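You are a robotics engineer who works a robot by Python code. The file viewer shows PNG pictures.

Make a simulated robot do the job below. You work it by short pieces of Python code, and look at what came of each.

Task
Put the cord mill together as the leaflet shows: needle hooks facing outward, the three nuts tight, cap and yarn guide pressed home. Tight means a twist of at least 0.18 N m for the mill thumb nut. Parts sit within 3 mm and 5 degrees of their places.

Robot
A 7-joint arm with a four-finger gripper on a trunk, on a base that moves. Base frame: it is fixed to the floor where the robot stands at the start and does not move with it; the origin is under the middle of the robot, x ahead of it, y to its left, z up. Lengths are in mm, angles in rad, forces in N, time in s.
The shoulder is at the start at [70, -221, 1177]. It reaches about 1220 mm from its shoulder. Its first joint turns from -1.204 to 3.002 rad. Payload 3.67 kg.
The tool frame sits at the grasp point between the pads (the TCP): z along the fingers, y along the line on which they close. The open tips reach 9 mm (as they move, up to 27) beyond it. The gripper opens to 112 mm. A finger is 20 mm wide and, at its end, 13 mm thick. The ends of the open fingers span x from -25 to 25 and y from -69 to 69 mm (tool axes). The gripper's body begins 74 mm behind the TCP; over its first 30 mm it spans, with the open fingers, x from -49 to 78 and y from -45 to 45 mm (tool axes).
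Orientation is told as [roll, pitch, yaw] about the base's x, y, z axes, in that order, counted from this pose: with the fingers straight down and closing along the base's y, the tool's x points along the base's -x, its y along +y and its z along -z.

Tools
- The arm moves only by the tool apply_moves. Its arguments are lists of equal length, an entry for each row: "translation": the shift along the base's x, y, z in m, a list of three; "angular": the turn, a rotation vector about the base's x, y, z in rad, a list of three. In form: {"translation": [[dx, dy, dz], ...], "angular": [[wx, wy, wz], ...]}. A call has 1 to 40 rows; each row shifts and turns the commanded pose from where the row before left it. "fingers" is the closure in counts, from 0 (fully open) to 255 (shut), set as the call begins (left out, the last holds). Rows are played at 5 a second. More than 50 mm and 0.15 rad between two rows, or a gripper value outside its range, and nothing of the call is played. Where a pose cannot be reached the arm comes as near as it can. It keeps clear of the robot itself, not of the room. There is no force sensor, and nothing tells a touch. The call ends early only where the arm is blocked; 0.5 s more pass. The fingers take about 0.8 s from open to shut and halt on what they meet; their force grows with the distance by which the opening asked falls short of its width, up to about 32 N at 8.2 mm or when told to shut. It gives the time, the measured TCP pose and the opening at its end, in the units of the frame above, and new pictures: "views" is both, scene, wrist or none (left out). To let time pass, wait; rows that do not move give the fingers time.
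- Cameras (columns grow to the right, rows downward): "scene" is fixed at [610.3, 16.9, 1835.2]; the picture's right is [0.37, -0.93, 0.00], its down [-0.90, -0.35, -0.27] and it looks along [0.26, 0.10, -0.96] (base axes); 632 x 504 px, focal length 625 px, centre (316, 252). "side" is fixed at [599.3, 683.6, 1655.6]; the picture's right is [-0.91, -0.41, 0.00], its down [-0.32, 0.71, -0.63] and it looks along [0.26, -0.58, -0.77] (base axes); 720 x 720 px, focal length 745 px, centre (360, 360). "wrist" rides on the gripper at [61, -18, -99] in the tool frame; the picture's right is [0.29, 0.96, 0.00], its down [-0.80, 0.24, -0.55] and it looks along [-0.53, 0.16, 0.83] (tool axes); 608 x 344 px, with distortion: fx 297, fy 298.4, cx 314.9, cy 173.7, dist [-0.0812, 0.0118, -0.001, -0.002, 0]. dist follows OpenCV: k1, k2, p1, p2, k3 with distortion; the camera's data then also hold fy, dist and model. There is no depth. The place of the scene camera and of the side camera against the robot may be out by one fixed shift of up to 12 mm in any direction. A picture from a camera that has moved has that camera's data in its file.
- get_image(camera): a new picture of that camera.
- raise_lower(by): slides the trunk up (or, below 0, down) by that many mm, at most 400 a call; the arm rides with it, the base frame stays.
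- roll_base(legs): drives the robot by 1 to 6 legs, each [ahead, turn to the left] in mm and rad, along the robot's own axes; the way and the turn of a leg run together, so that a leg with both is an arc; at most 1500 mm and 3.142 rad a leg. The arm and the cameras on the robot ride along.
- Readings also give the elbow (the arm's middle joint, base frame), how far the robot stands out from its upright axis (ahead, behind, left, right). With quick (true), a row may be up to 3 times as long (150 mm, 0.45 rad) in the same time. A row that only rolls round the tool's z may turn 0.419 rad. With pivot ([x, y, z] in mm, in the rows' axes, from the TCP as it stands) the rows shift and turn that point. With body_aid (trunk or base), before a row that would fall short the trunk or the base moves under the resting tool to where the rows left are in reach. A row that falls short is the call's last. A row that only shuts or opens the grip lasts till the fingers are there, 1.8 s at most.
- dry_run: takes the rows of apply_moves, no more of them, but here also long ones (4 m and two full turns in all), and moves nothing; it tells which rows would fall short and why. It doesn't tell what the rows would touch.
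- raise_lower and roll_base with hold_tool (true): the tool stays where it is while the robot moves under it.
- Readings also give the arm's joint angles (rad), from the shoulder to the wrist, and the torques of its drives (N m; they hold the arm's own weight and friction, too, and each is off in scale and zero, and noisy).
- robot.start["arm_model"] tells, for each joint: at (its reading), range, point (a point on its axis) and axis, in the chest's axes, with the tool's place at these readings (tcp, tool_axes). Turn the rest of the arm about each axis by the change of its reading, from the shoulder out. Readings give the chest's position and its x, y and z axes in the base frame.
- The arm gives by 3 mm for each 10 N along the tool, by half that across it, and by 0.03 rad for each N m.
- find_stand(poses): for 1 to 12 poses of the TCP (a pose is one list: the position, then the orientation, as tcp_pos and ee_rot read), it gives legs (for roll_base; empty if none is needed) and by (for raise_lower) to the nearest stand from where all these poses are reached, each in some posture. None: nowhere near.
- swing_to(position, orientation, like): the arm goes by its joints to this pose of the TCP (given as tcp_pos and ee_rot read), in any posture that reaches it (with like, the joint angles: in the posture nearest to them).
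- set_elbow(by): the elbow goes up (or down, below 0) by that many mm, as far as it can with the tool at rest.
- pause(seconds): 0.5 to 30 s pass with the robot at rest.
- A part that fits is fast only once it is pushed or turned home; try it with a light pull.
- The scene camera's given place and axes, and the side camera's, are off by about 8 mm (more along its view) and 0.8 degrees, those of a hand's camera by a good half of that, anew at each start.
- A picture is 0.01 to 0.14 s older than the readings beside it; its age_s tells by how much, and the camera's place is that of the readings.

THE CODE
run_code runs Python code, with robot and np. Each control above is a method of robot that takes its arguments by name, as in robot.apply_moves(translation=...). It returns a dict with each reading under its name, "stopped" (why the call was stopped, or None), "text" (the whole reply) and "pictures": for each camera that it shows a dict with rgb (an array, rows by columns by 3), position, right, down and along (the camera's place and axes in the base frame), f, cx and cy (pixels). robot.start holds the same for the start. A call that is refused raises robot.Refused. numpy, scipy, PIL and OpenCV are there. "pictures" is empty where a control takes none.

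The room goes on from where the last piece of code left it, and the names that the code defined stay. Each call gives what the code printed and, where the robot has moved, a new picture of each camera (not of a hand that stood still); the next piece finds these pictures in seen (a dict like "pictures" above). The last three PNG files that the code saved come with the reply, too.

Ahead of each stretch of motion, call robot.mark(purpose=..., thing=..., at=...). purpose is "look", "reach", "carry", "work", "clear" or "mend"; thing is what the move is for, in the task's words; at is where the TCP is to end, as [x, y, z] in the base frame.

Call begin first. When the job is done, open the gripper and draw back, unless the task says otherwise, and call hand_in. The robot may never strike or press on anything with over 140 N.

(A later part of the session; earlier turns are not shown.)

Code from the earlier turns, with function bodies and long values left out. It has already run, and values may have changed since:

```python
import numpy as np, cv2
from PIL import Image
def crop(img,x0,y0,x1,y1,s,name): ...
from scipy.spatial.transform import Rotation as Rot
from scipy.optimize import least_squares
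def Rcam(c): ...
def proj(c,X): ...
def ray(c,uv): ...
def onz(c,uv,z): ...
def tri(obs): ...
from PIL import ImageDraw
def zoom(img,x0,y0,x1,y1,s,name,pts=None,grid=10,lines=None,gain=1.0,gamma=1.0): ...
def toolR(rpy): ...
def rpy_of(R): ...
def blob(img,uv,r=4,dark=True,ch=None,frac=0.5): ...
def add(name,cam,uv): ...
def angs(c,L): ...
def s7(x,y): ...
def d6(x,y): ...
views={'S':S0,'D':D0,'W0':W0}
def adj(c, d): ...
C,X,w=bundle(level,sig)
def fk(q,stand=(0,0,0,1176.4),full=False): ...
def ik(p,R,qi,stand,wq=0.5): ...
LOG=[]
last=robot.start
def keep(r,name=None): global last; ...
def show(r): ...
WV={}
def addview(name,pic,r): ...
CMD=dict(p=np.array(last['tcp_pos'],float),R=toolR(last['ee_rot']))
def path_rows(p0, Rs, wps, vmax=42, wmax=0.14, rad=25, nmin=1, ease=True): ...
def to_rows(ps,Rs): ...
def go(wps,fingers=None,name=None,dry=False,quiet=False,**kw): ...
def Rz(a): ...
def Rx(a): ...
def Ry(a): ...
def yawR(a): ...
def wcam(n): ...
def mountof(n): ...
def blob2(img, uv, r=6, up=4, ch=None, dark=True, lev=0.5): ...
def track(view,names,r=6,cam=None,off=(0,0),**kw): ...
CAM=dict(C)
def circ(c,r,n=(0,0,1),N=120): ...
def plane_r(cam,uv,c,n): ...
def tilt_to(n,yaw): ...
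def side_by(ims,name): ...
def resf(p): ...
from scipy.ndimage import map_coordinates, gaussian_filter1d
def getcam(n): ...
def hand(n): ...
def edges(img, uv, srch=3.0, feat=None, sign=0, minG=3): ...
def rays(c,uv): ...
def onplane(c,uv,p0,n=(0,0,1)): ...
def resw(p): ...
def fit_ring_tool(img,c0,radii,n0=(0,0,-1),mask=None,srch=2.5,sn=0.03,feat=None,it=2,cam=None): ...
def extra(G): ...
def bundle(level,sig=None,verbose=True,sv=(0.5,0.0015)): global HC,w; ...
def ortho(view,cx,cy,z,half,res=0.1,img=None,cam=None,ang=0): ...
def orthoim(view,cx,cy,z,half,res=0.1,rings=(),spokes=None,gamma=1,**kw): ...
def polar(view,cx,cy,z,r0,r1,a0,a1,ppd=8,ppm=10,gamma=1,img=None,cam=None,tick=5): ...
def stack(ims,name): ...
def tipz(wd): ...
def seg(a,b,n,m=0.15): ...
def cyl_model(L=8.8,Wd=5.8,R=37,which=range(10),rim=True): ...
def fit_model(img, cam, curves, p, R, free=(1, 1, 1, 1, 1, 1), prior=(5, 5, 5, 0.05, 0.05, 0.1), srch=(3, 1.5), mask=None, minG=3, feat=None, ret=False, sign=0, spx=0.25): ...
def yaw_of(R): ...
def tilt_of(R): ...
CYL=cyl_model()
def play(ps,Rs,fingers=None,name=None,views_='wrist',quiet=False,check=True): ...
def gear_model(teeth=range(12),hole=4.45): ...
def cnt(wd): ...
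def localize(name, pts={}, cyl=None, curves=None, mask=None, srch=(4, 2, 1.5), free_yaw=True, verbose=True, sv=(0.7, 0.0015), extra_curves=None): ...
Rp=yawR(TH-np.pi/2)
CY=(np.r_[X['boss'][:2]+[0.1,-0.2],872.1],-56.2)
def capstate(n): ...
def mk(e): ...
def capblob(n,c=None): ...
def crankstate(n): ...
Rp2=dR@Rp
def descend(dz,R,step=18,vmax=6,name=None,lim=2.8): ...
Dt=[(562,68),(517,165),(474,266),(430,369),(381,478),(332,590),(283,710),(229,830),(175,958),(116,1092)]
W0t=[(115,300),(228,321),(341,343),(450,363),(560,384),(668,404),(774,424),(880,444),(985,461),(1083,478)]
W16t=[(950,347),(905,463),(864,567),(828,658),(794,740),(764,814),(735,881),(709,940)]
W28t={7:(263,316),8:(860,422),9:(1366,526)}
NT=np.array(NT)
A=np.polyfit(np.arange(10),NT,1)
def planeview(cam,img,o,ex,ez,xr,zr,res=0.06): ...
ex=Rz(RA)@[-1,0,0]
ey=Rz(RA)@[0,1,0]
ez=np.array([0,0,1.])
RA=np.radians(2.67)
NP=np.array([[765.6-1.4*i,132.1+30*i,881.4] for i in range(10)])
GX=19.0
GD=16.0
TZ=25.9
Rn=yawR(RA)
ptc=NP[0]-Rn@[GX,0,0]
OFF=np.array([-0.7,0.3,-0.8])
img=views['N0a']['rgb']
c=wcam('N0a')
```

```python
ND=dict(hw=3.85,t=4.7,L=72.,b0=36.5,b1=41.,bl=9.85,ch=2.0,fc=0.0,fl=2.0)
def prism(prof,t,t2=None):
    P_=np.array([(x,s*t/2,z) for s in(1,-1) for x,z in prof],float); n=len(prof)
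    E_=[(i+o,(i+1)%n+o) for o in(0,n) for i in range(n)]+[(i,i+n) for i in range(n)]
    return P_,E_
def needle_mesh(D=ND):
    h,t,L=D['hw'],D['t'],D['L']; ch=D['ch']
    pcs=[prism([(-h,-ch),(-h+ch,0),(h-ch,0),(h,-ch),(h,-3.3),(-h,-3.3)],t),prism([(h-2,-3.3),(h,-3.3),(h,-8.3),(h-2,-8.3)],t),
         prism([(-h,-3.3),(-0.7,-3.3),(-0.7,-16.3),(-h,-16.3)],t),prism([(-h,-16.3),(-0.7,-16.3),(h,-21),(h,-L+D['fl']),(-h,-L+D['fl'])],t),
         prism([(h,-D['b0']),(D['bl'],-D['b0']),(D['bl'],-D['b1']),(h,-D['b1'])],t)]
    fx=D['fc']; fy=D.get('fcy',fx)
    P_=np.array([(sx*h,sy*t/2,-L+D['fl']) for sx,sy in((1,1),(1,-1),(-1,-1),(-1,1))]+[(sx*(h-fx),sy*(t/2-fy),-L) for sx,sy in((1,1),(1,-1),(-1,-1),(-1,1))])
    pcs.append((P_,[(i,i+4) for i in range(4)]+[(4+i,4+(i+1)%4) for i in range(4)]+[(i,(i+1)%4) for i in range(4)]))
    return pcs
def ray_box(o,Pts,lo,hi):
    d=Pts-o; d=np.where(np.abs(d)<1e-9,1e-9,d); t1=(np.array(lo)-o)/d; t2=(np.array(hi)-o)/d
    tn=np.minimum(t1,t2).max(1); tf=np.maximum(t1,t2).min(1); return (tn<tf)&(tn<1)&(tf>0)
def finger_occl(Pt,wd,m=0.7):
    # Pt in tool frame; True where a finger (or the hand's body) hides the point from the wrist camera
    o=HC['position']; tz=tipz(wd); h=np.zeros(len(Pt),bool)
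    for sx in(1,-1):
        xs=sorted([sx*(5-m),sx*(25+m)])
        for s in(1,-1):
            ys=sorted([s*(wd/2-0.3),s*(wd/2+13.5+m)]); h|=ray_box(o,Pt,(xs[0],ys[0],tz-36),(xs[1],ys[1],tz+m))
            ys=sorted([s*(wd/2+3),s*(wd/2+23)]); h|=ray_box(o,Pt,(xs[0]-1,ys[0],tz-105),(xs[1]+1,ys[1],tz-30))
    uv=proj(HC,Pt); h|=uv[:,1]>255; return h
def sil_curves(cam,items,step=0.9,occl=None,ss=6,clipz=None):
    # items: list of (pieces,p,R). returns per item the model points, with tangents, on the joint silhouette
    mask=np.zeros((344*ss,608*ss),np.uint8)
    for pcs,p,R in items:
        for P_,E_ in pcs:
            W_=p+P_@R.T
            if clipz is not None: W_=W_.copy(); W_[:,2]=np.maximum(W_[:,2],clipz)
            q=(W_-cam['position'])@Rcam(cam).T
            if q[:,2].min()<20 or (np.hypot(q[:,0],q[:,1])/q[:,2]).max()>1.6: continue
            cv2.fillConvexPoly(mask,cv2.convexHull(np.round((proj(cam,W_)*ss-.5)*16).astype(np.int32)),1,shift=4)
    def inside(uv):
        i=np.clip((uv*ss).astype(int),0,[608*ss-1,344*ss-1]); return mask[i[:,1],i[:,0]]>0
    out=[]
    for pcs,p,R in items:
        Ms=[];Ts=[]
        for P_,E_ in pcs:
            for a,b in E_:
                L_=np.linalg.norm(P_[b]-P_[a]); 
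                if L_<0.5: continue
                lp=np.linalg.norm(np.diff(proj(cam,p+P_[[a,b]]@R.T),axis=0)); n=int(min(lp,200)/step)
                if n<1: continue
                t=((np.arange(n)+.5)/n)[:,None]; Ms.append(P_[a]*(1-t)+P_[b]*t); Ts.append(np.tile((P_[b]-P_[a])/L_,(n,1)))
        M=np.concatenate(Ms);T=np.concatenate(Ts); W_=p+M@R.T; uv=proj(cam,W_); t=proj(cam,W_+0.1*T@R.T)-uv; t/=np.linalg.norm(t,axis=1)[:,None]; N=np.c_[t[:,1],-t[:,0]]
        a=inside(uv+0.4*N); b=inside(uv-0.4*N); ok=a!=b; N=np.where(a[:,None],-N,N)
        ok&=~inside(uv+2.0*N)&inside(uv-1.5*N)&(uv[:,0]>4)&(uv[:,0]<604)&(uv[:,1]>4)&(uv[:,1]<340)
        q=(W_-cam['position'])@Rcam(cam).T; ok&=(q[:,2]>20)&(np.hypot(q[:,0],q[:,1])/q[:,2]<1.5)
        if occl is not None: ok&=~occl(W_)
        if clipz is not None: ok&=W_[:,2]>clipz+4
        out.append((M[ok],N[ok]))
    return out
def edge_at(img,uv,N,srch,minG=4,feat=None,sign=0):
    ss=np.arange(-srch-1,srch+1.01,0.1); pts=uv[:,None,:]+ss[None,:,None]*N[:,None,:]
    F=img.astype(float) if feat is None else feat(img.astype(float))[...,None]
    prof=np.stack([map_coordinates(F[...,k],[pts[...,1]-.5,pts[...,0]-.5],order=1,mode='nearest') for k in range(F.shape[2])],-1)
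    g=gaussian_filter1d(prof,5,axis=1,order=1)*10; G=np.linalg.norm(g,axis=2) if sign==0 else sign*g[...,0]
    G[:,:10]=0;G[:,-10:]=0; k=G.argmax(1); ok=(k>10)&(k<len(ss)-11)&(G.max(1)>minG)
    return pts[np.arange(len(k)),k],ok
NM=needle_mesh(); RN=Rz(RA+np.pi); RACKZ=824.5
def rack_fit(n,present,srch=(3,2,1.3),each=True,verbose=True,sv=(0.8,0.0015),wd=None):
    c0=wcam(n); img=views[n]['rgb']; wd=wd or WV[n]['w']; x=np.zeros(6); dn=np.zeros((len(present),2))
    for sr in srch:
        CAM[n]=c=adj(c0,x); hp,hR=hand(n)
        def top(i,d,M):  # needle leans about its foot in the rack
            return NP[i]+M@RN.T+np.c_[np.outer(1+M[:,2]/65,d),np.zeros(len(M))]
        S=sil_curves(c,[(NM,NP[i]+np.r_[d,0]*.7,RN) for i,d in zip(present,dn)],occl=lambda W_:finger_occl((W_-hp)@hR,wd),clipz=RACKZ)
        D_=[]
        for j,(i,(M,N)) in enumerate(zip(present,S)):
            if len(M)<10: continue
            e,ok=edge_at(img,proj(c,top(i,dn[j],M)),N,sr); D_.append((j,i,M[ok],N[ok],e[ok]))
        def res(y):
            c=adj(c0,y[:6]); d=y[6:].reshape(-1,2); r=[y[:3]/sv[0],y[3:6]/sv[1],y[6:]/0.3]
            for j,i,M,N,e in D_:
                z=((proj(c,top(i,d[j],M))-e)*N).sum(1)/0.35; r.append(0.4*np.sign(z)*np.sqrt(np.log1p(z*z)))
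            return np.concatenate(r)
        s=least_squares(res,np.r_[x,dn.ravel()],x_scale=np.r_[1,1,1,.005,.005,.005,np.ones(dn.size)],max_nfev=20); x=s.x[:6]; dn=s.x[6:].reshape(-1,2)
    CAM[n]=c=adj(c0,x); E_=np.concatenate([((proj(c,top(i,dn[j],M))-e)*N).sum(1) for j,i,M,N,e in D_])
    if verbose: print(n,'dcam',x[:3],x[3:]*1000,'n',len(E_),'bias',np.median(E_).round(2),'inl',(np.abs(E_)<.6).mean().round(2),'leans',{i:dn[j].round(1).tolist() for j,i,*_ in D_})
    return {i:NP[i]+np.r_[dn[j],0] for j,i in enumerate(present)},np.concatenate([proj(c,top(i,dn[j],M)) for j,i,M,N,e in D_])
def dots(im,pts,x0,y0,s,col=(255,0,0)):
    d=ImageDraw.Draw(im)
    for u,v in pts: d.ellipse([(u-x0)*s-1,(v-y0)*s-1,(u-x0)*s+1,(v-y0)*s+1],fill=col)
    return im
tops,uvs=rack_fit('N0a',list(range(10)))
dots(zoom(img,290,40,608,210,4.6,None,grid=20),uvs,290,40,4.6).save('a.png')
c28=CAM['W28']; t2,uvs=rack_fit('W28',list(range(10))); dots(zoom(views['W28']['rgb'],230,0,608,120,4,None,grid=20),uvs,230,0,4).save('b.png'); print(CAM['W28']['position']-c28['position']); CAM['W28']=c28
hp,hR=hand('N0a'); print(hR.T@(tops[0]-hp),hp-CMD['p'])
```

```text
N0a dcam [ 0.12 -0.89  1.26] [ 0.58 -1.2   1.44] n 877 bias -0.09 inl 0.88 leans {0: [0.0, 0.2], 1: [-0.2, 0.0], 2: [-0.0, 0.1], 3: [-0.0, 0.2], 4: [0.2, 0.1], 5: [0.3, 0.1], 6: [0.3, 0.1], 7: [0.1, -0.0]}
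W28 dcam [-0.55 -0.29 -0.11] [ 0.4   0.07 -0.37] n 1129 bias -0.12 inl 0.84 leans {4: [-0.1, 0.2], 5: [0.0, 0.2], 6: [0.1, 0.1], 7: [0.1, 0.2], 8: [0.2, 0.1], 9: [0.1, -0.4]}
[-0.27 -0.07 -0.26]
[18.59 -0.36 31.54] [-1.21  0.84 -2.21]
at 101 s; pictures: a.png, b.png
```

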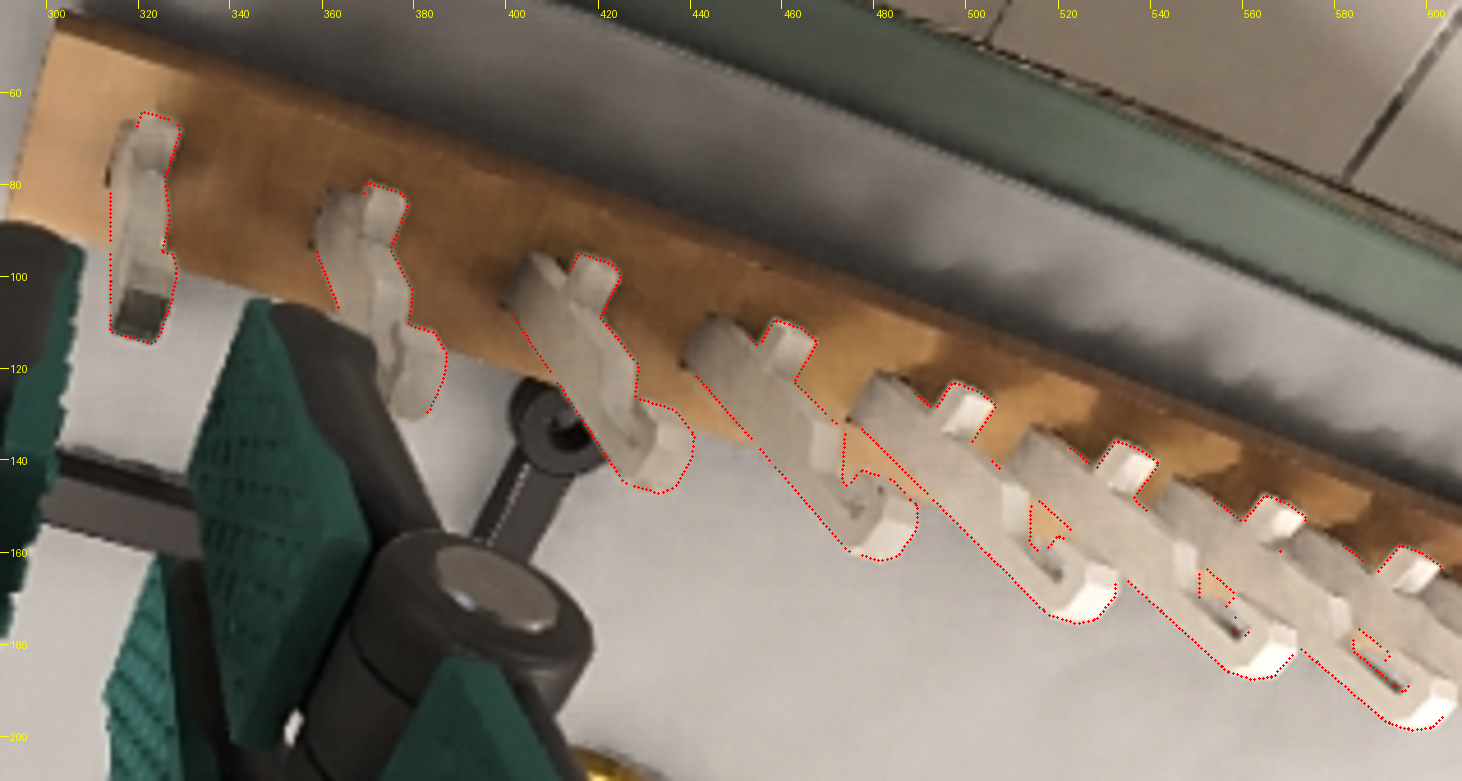

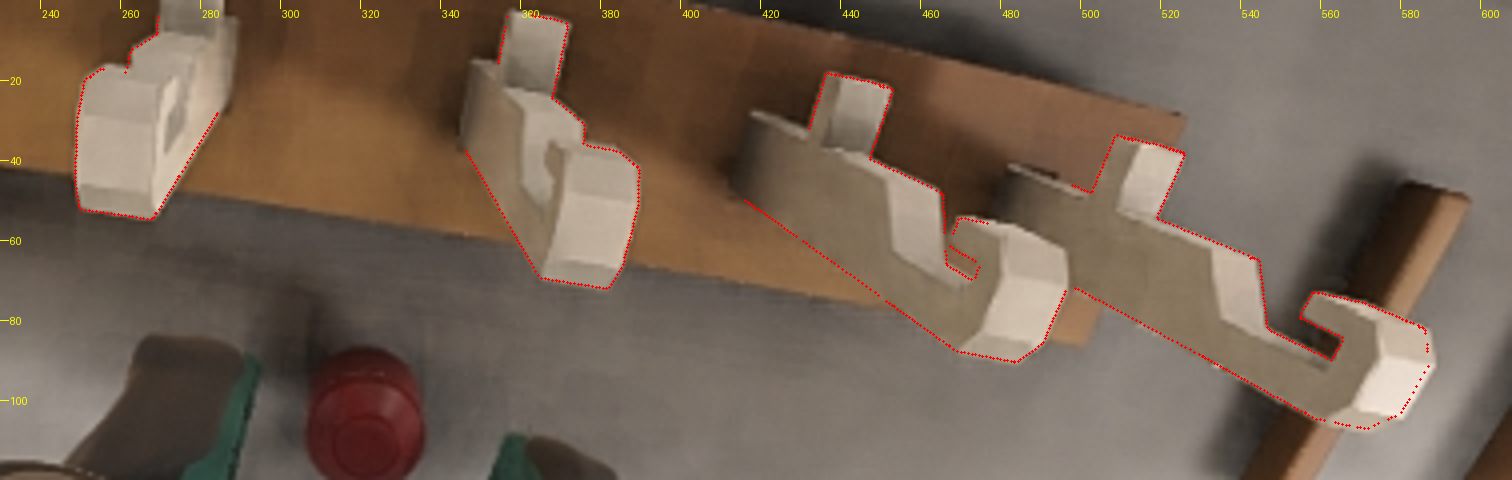

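```python
def center_on(n,i,present):
    tops,uvs=rack_fit(n,present); hp,hR=hand(n); ct=hR.T@(tops[i]-hp); print('   needle in tool',ct,'hand-cmd',hp-CMD['p']); return ct,uvs
ct=hR.T@(tops[0]-hp); d=CMD['R']@(ct-[GX,0,TZ-GD])
r=go([(CMD['p']+d,Rn)],vmax=10,name='N0b',quiet=True)
ct,uvs=center_on('N0b',0,list(range(10)))
dots(zoom(views['N0b']['rgb'],280,40,520,190,6,None,grid=20),uvs,280,40,6).save('a.png')
```

```text
err [-0.91 -0.05 -0.96] [0.  0.  2.4] mrad w 15.7
N0b dcam [-0.26 -0.41 -0.15] [ 0.68 -1.56  1.56] n 909 bias -0.1 inl 0.87 leans {0: [0.0, 0.3], 1: [-0.2, 0.1], 2: [0.0, -0.0], 3: [0.1, 0.1], 4: [0.3, 0.1], 5: [0.4, 0.1], 6: [0.1, -0.1]}
   needle in tool [20.66  1.51 10.25] hand-cmd [ 0.63 -0.47 -1.88]
at 102 s; pictures: scene, wrist, side, a.png
```

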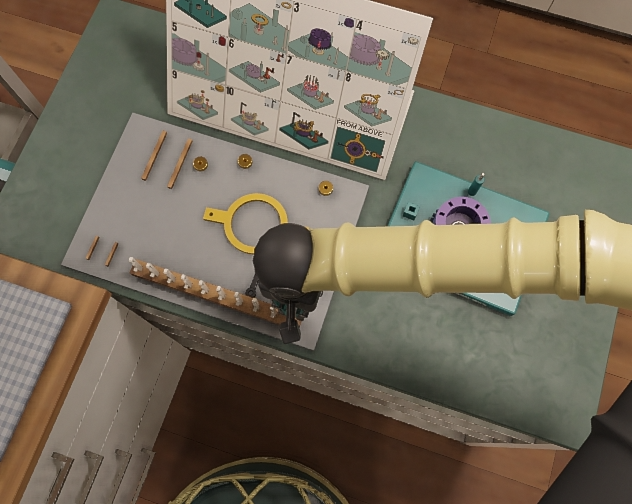

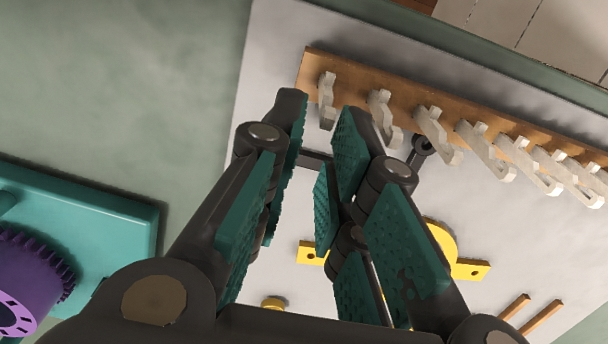

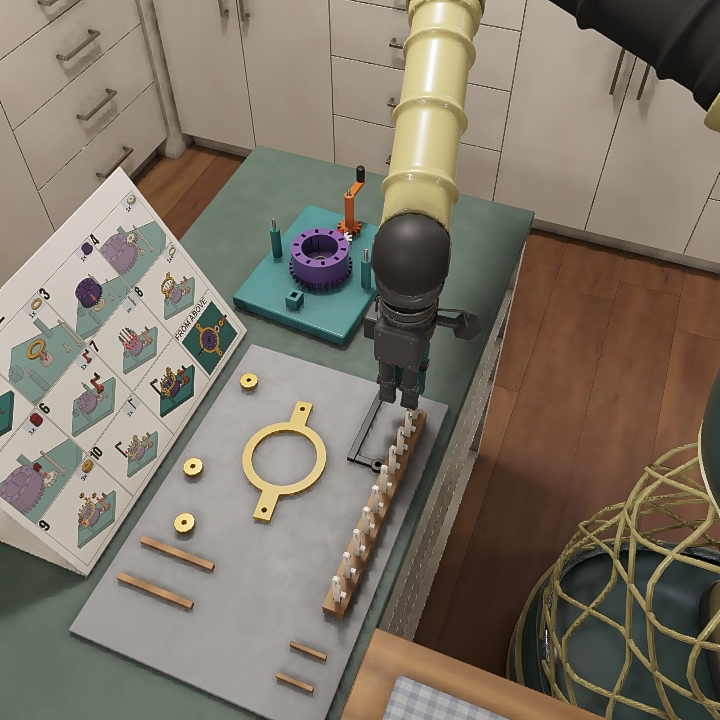

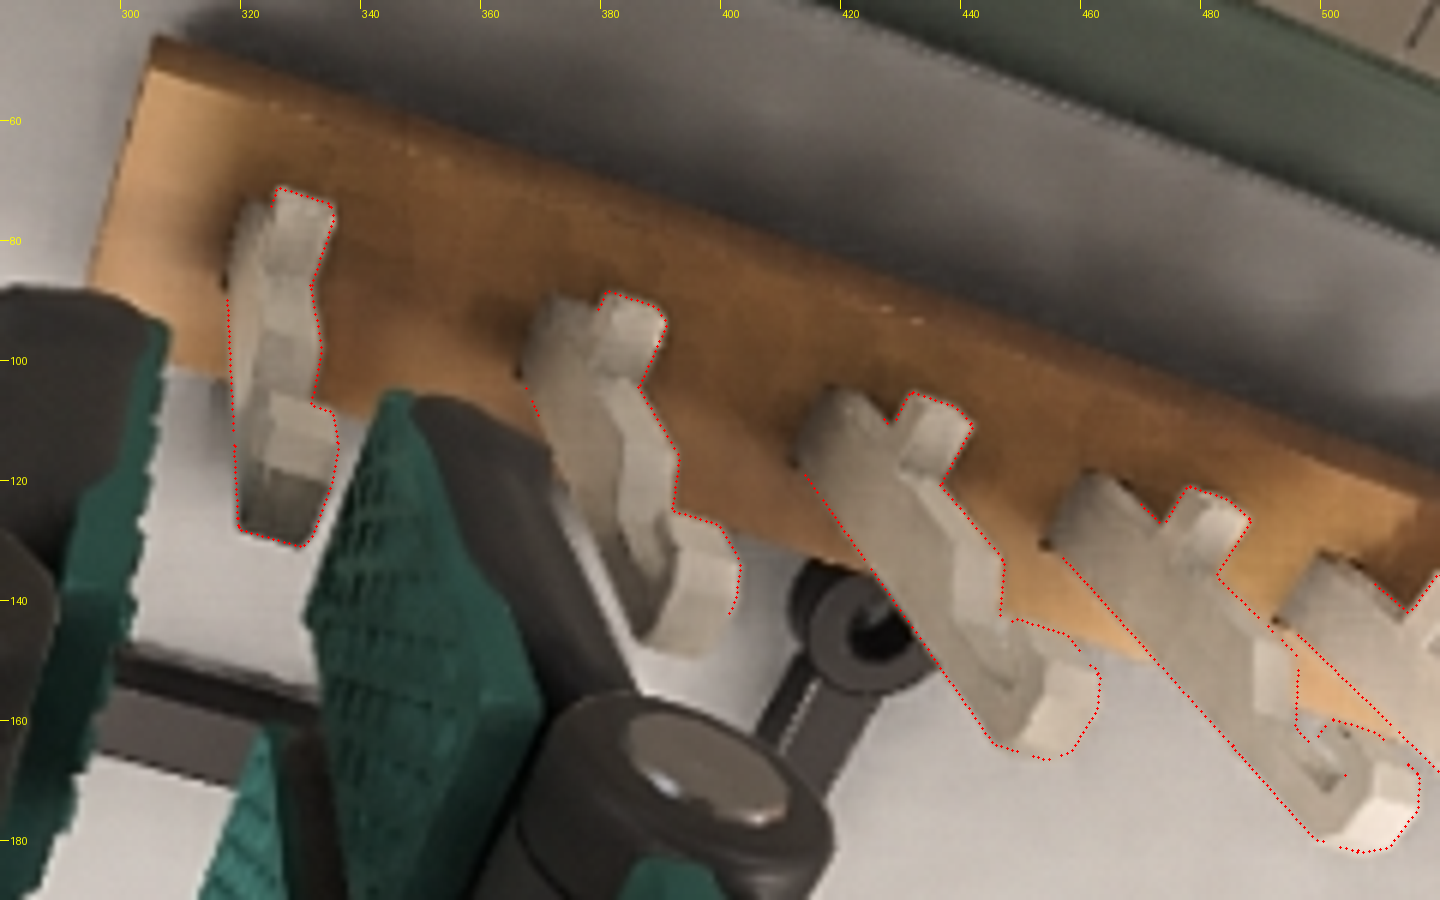

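```python
def look(name,wait=0):
    global last
    if wait: r=robot.pause(seconds=wait); keep(r,name)
    g=robot.get_image(camera='wrist'); addview(name,g['pictures']['wrist'],last); WV[name]['cmd']=(CMD['p'].copy(),CMD['R'].copy())
look('N0c',1.5); show(last)
ct,uvs=center_on('N0c',0,list(range(10)))
for nme,d in LOG[-4:]: print(nme,d['time_s'],d['tcp_pos'],d['joint angles'],d['chest position'],d['elbow'])
```

```text
t 103.8 tcp [784.8, 132.2, 892.7] rot [0.002, 0.0, 0.049] w 15.7 stopped None
  q [1.887, 0.744, 1.059, 2.278, 1.56, 1.199, -1.354] tau [36.33, -6.34, 16.32, -2.06, 0.24, -0.17, 0.47] chest [243.0, 44.0, 1179.6]
N0c dcam [-0.3  -0.43  0.02] [ 0.59 -1.54  1.37] n 894 bias -0.1 inl 0.89 leans {0: [0.0, 0.2], 1: [-0.2, 0.1], 2: [0.0, 0.0], 3: [0.0, 0.1], 4: [0.3, 0.1], 5: [0.4, 0.1], 6: [0.0, -0.1]}
   needle in tool [20.77  1.6  10.19] hand-cmd [ 0.71 -0.57 -1.94]
W46 97.2 [1003.2, -192.2, 960.5] [2.122, 1.332, 0.948, 1.96, 1.655, 1.445, -0.595] [242.1, 43.0, 1179.1] [690.1, -560.0, 1237.7]
N0a 101.0 [783.1, 133.4, 913.1] [1.911, 0.747, 1.082, 2.285, 1.599, 1.22, -1.361] [243.0, 44.1, 1179.6] [864.9, -311.5, 1296.0]
N0b 102.3 [784.8, 132.3, 892.6] [1.887, 0.744, 1.059, 2.276, 1.56, 1.199, -1.354] [243.0, 44.1, 1179.6] [866.1, -309.0, 1288.6]
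N0c 103.8 [784.8, 132.2, 892.7] [1.887, 0.744, 1.059, 2.278, 1.56, 1.199, -1.354] [243.0, 44.0, 1179.6] [866.1, -309.0, 1288.6]
at 104 s; pictures: scene, wrist, side
```

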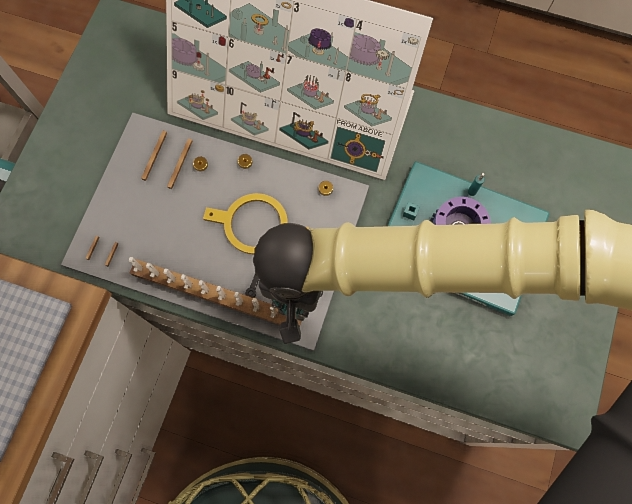

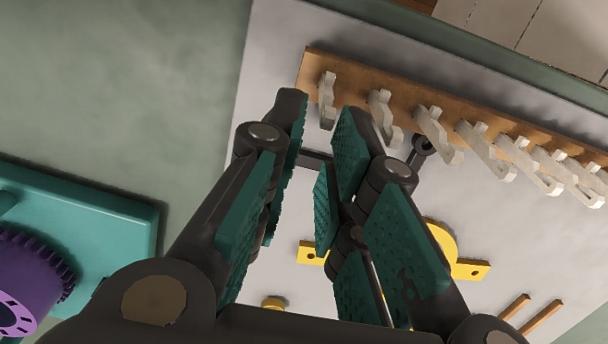

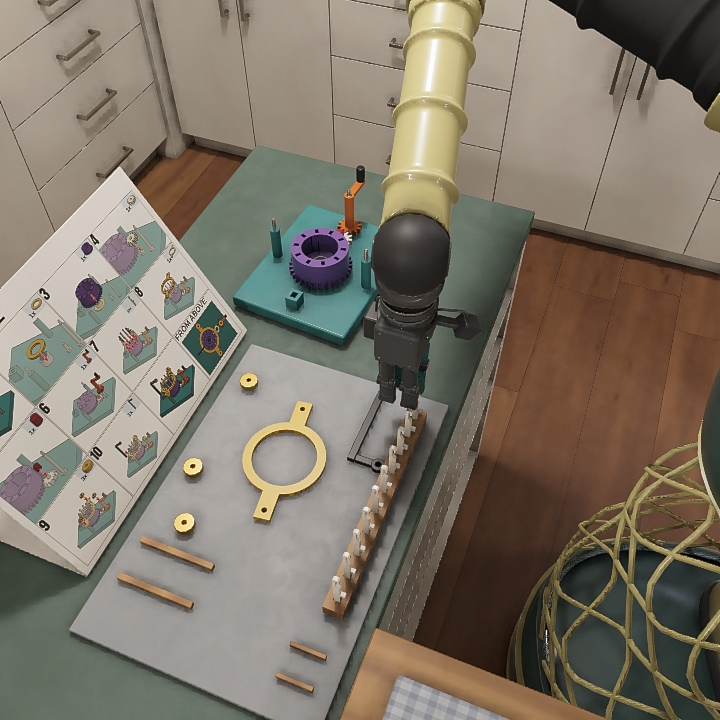

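```python
d=CMD['R']@np.array([ct[0]-GX,ct[1],0]); print(d)
r=go([(CMD['p']+d,Rn)],vmax=10,name='N0d',quiet=True)
ct,uvs=center_on('N0d',0,list(range(10)))
```

```text
[-1.84  1.52  0.  ]
  err [-1.36 -0.37  0.34] [0.  0.  2.4] mrad w 15.7
N0d dcam [-0.66 -0.28  0.26] [ 0.61 -1.15  0.96] n 883 bias -0.1 inl 0.87 leans {0: [0.1, 0.2], 1: [-0.2, 0.1], 2: [0.0, 0.1], 3: [0.0, 0.1], 4: [0.3, 0.0], 5: [0.3, 0.2], 6: [0.1, -0.1]}
   needle in tool [18.6   0.2  11.12] hand-cmd [ 0.36 -0.8  -0.98]
at 104 s; pictures: scene, wrist, side
```

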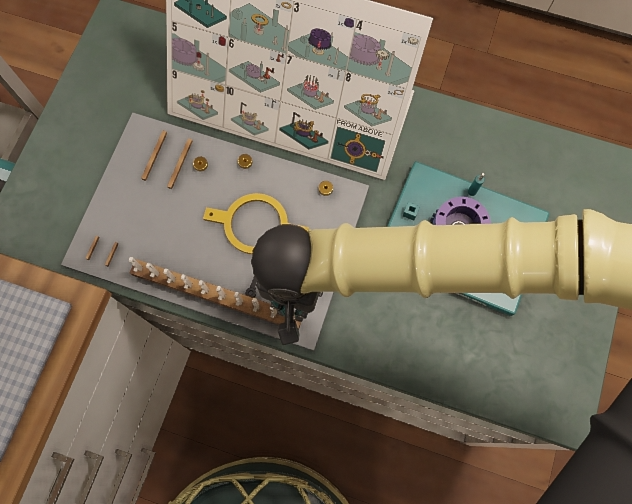

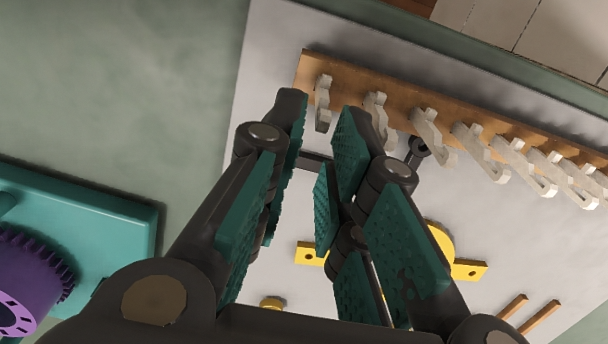

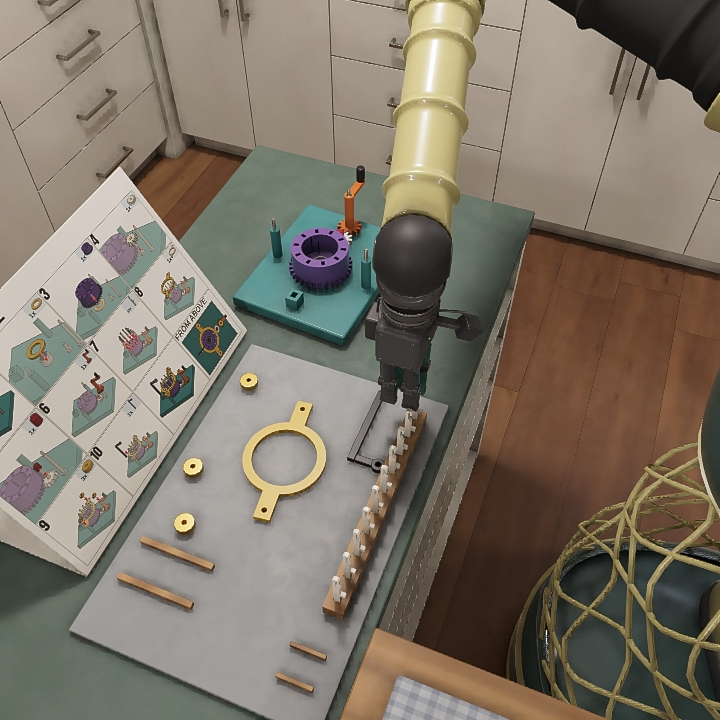

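```python
r=go([(CMD['p'],Rn)],fingers=255,name='N0e',quiet=True)
ct,uvs=center_on('N0e',0,list(range(10)))
robot.mark(purpose='carry',thing='needle',at=[1019,-60,925])
r=go([(CMD['p']+[0,0,18],Rn),(CMD['p']+[0,0,40],Rn)],vmax=10,name='N0f')
side_by([zoom(views[n]['rgb'],290,50,360,150,10,None,grid=5) for n in('N0e','N0f')],'a.png')
g=robot.get_image(camera='side')['pictures']['side']['rgb']; zoom(g,385,350,450,440,12,'b.png',grid=5)
```

```text
err [-1.16 -0.67  0.04] [2.  0.1 2.4] mrad w 5.1
N0e dcam [-0.45 -0.53  0.54] [ 0.27 -1.18  1.19] n 838 bias -0.09 inl 0.87 leans {0: [-0.0, -0.0], 1: [-0.3, 0.3], 2: [-0.0, 0.1], 3: [-0.0, 0.1], 4: [0.2, 0.0], 5: [0.3, 0.2], 6: [0.2, -0.1]}
   needle in tool [18.73  0.08 10.54] hand-cmd [ 0.38 -0.93 -1.57]
t 106.3 tcp [784.1, 133.5, 933.3] rot [0.0, 0.0, 0.049] w 5.1 stopped None
  q [1.943, 0.756, 1.101, 2.285, 1.644, 1.241, -1.375] tau [36.28, -7.49, 17.05, -3.28, 0.28, -0.08, 0.62] chest [242.1, 44.4, 1178.5]
  err [ 0.24 -0.37 -0.26] [0.  0.  2.4] mrad w 5.1
at 106 s; pictures: scene, wrist, side, a.png, b.png
```

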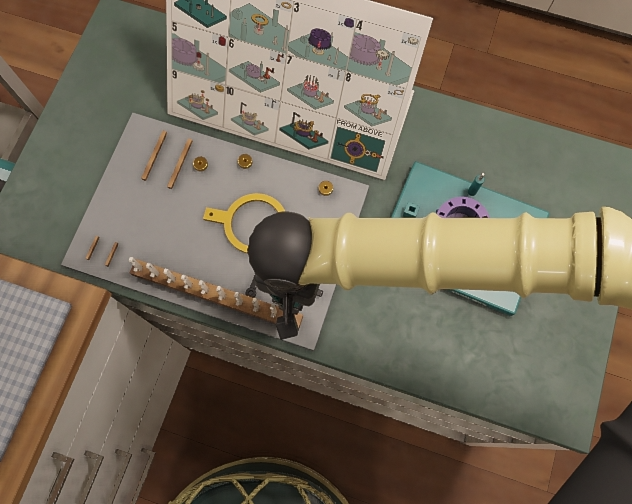

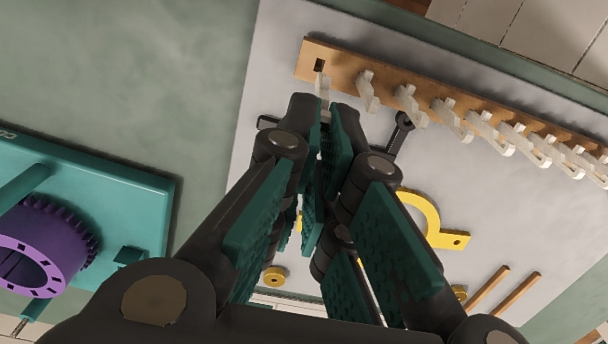

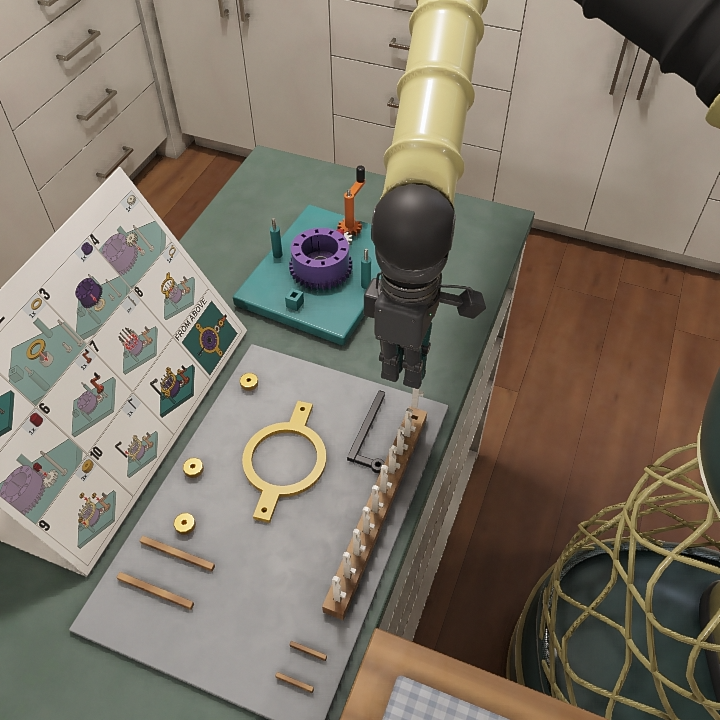

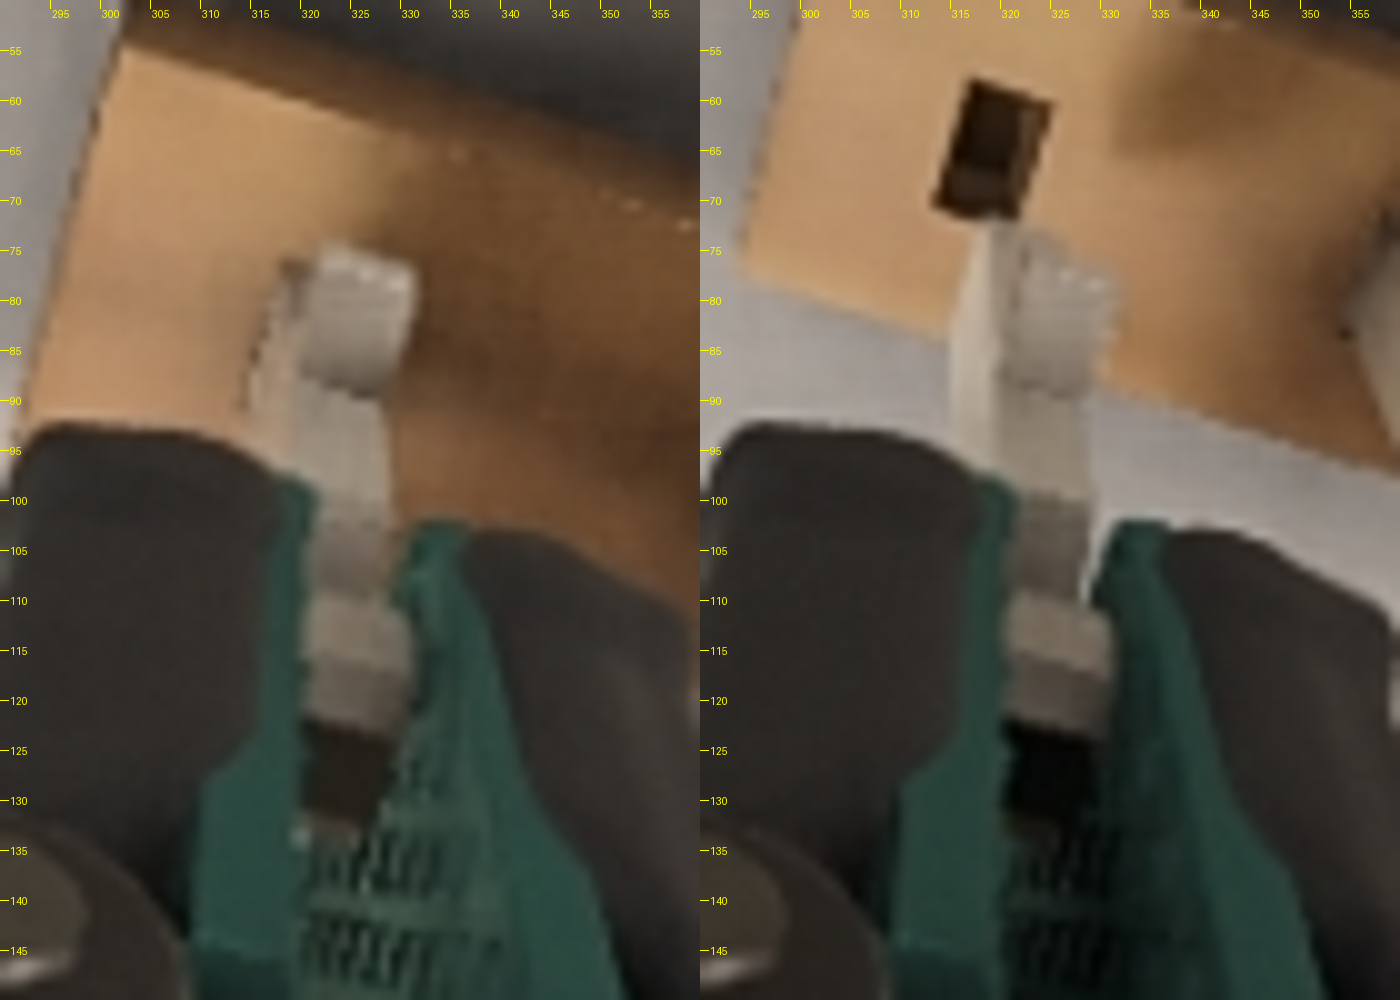

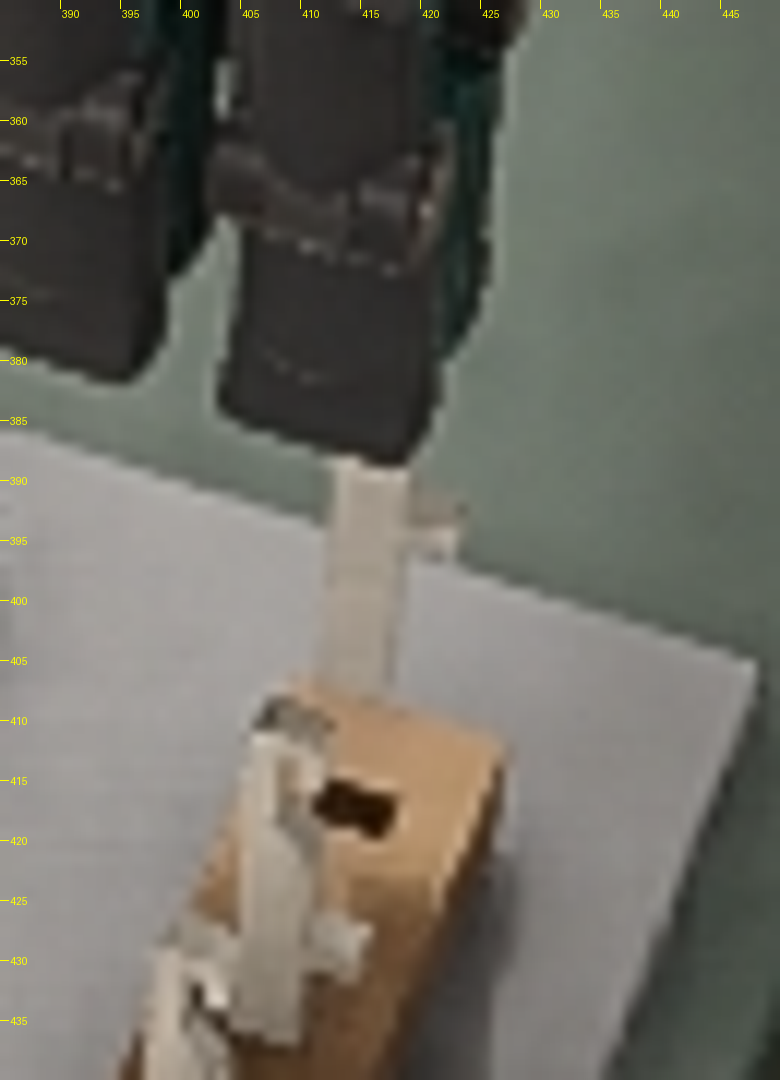

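```python
rack_fit('N0f',list(range(1,10))); hp,hR=hand('N0f'); print(hp-CMD['p'])
nT=np.array([18.73,0.05,10.6]); RnT=Rn.T@RN
for L_ in (68,70,72,74): print(L_,proj(CAM['D'],hp+hR@(nT+[0,0,L_])+2.35*ey), proj(HC,nT+[3.85,-2.35,L_]),proj(HC,nT+[3.85,2.35,L_]))
print('butt D',proj(CAM['D'],hp+hR@(nT+[7,0,41])+2.35*ey),'hole',proj(CAM['D'],np.r_[NP[0,:2],824.5]),proj(CAM['N0f'],np.r_[NP[0,:2],824.5]))
def held_fit(n,top0,R0_,srch=(3,2,1.2),prior=(.4,.15,.2,.01,.03,.01),wd=None,mesh=None,minG=5,extra=None):
    img=views[n]['rgb']; wd=wd or WV[n]['w']; x=np.zeros(6); mesh=mesh or NM; piv=np.array([0,0,-8.])
    def pose(x):
        R=Rot.from_rotvec(x[3:]).as_matrix()@R0_; return top0+R0_@piv+x[:3]-R@piv,R
    for sr in srch:
        p,R=pose(x); (M,N),=sil_curves(HC,[(mesh,p,R)],step=0.5,occl=lambda W_:finger_occl(W_,wd,1.0))
        if extra is not None: k=extra(M); M,N=M[k],N[k]
        e,ok=edge_at(img,proj(HC,p+M@R.T),N,sr,minG=minG); M,N,e=M[ok],N[ok],e[ok]
        def res(y):
            p,R=pose(y); z=((proj(HC,p+M@R.T)-e)*N).sum(1)/0.3; return np.r_[0.6*np.sign(z)*np.sqrt(np.log1p(z*z)),y/np.array(prior)]
        x=least_squares(res,x,x_scale=[1,1,1,.02,.02,.02]).x
    p,R=pose(x); z=((proj(HC,p+M@R.T)-e)*N).sum(1)
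    return p,R,(len(z),round(float(np.median(z)),2),round(float((np.abs(z)<.5).mean()),2)),proj(HC,p+M@R.T)
ims=[]
for L_ in (70,72,74):
    m_=needle_mesh(dict(ND,L=L_,fc=1.2)); p_,R_,info,uvs=held_fit('N0f',nT,RnT,mesh=m_); print(L_,p_,p_+R_@[0,0,-L_],info)
    ims.append(dots(zoom(views['N0f']['rgb'],305,60,340,115,13,None,grid=5),uvs,305,60,13))
side_by(ims,'a.png')
```

```text
N0f dcam [ 0.1  -0.52  0.32] [ 1.21 -1.14  1.67] n 792 bias -0.1 inl 0.93 leans {1: [-0.0, 0.1], 2: [-0.1, -0.1], 3: [0.0, 0.1], 4: [0.2, 0.1], 5: [0.2, 0.0], 6: [0.3, 0.0], 7: [0.3, -0.0], 8: [0.0, -0.0]}
[ 1.42 -0.17 -1.47]
68 [[414.1 406.4]] [[318.6   71.99]] [[326.14  74.29]]
70 [[414.02 407.28]] [[318.56  71.12]] [[326.03  73.41]]
72 [[413.94 408.16]] [[318.52  70.28]] [[325.92  72.54]]
74 [[413.86 409.03]] [[318.48  69.45]] [[325.81  71.7 ]]
butt D [[420.35 395.78]] hole [[414.51 417.29]] [[318.92  65.55]]
70 [18.77  0.17 10.6 ] [19.06 -0.13 80.6 ] (164, -0.01, 0.85)
72 [18.83  0.14 10.6 ] [18.57  0.04 82.6 ] (167, 0.03, 0.83)
74 [18.89  0.13 10.6 ] [18.08  0.18 84.6 ] (170, 0.02, 0.78)
at 106 s; pictures: a.png
```

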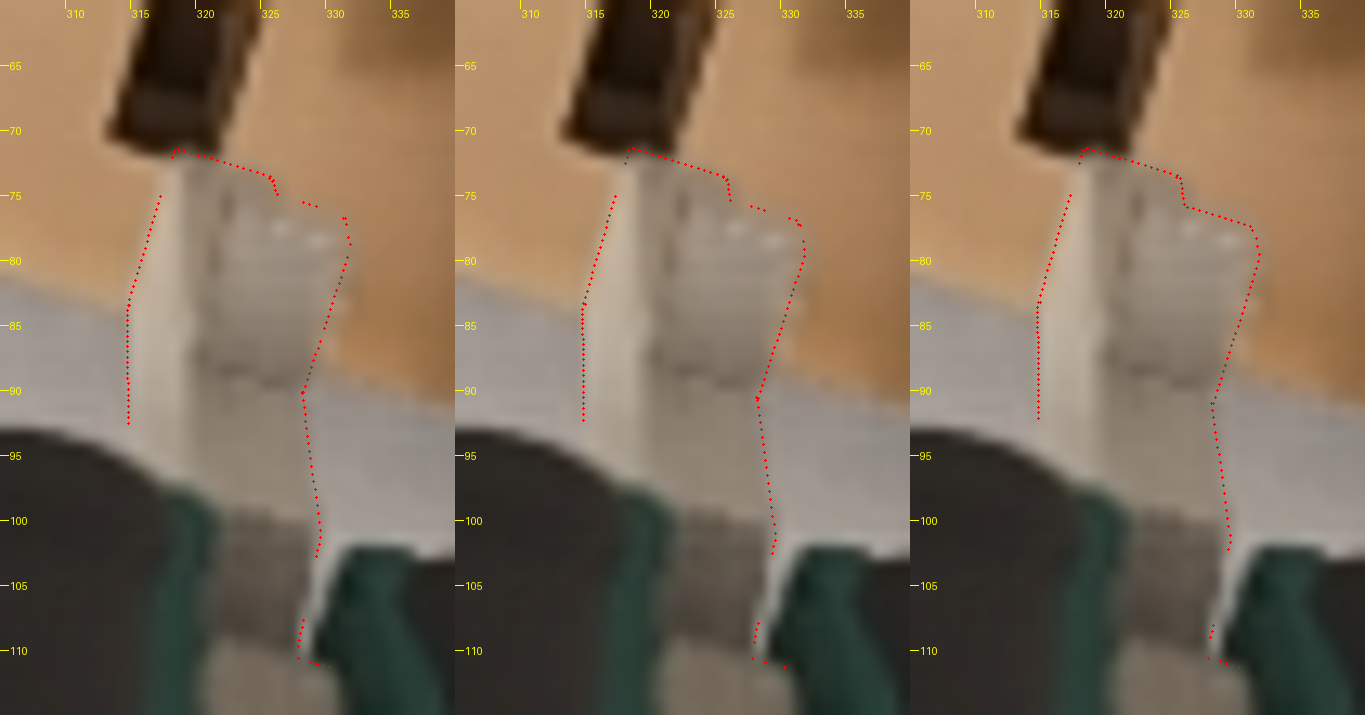

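```python
ND.update(L=71.5,fc=1.2); NM=needle_mesh(); NL=ND['L']
def slot(k,cyl): a=np.radians(cyl[1]+36*k); return cyl[0]+37*np.array([np.cos(a),np.sin(a),0]),a
def go_yaw(wps,**kw):
    # wps: (p, yaw) with yaw unwrapped from YAW; long turns are split so that they go the stated way
    out=[]; p0=CMD['p']; y0=YAW[0]
    for p,y in wps:
        n=int(np.ceil(abs(y-y0)/2.5)) or 1
        for j in range(1,n+1): out.append((p0+(np.array(p)-p0)*j/n,yawR(y0+(y-y0)*j/n)))
        p0,y0=np.array(p,float),y
    r=go(out,**kw); YAW[0]=y0; return r
YAW=[RA]
nT,RnT,info,uvs=held_fit('N0f',nT,RnT); foot=nT+RnT@[0,0,-NL]; print(nT,foot)
sp,a=slot(3,CY); psi=a-np.pi; Rs=yawR(psi); ph=sp+[0,0,2.5]-Rs@foot
OFF=np.array([0.4,0.3,-0.6])
r=go_yaw([(CMD['p']+[15,-5,55],RA-0.15),(ph+[0,0,50]-OFF,psi),(ph-OFF,psi)],name='N0g',rad=20)
img=views['N0g']['rgb']; c=wcam('N0g')
zoom(img,0,0,608,344,2.5,'a.png',lines=[proj(c,CY[0]+cu@Rz(np.radians(CY[1])).T) for cu in CYL],grid=50)
zoom(img,290,45,360,125,12,'b.png',grid=5)
```

```text
[18.82  0.15 10.6 ] [18.68 -0.01 82.1 ]
t 111.0 tcp [1020.5, -60.9, 956.7] rot [-0.003, 0.0, -2.234] w 5.1 stopped None
  q [2.08, 1.059, 0.923, 1.909, 1.742, 1.312, 0.199] tau [34.71, -15.63, 19.99, -5.48, 0.2, -0.08, 0.5] chest [242.3, 44.0, 1178.6]
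  err [ 1.71 -0.32 -0.6 ] [1.9 2.4 3.5] mrad w 5.1
at 111 s; pictures: scene, wrist, side, a.png, b.png
```

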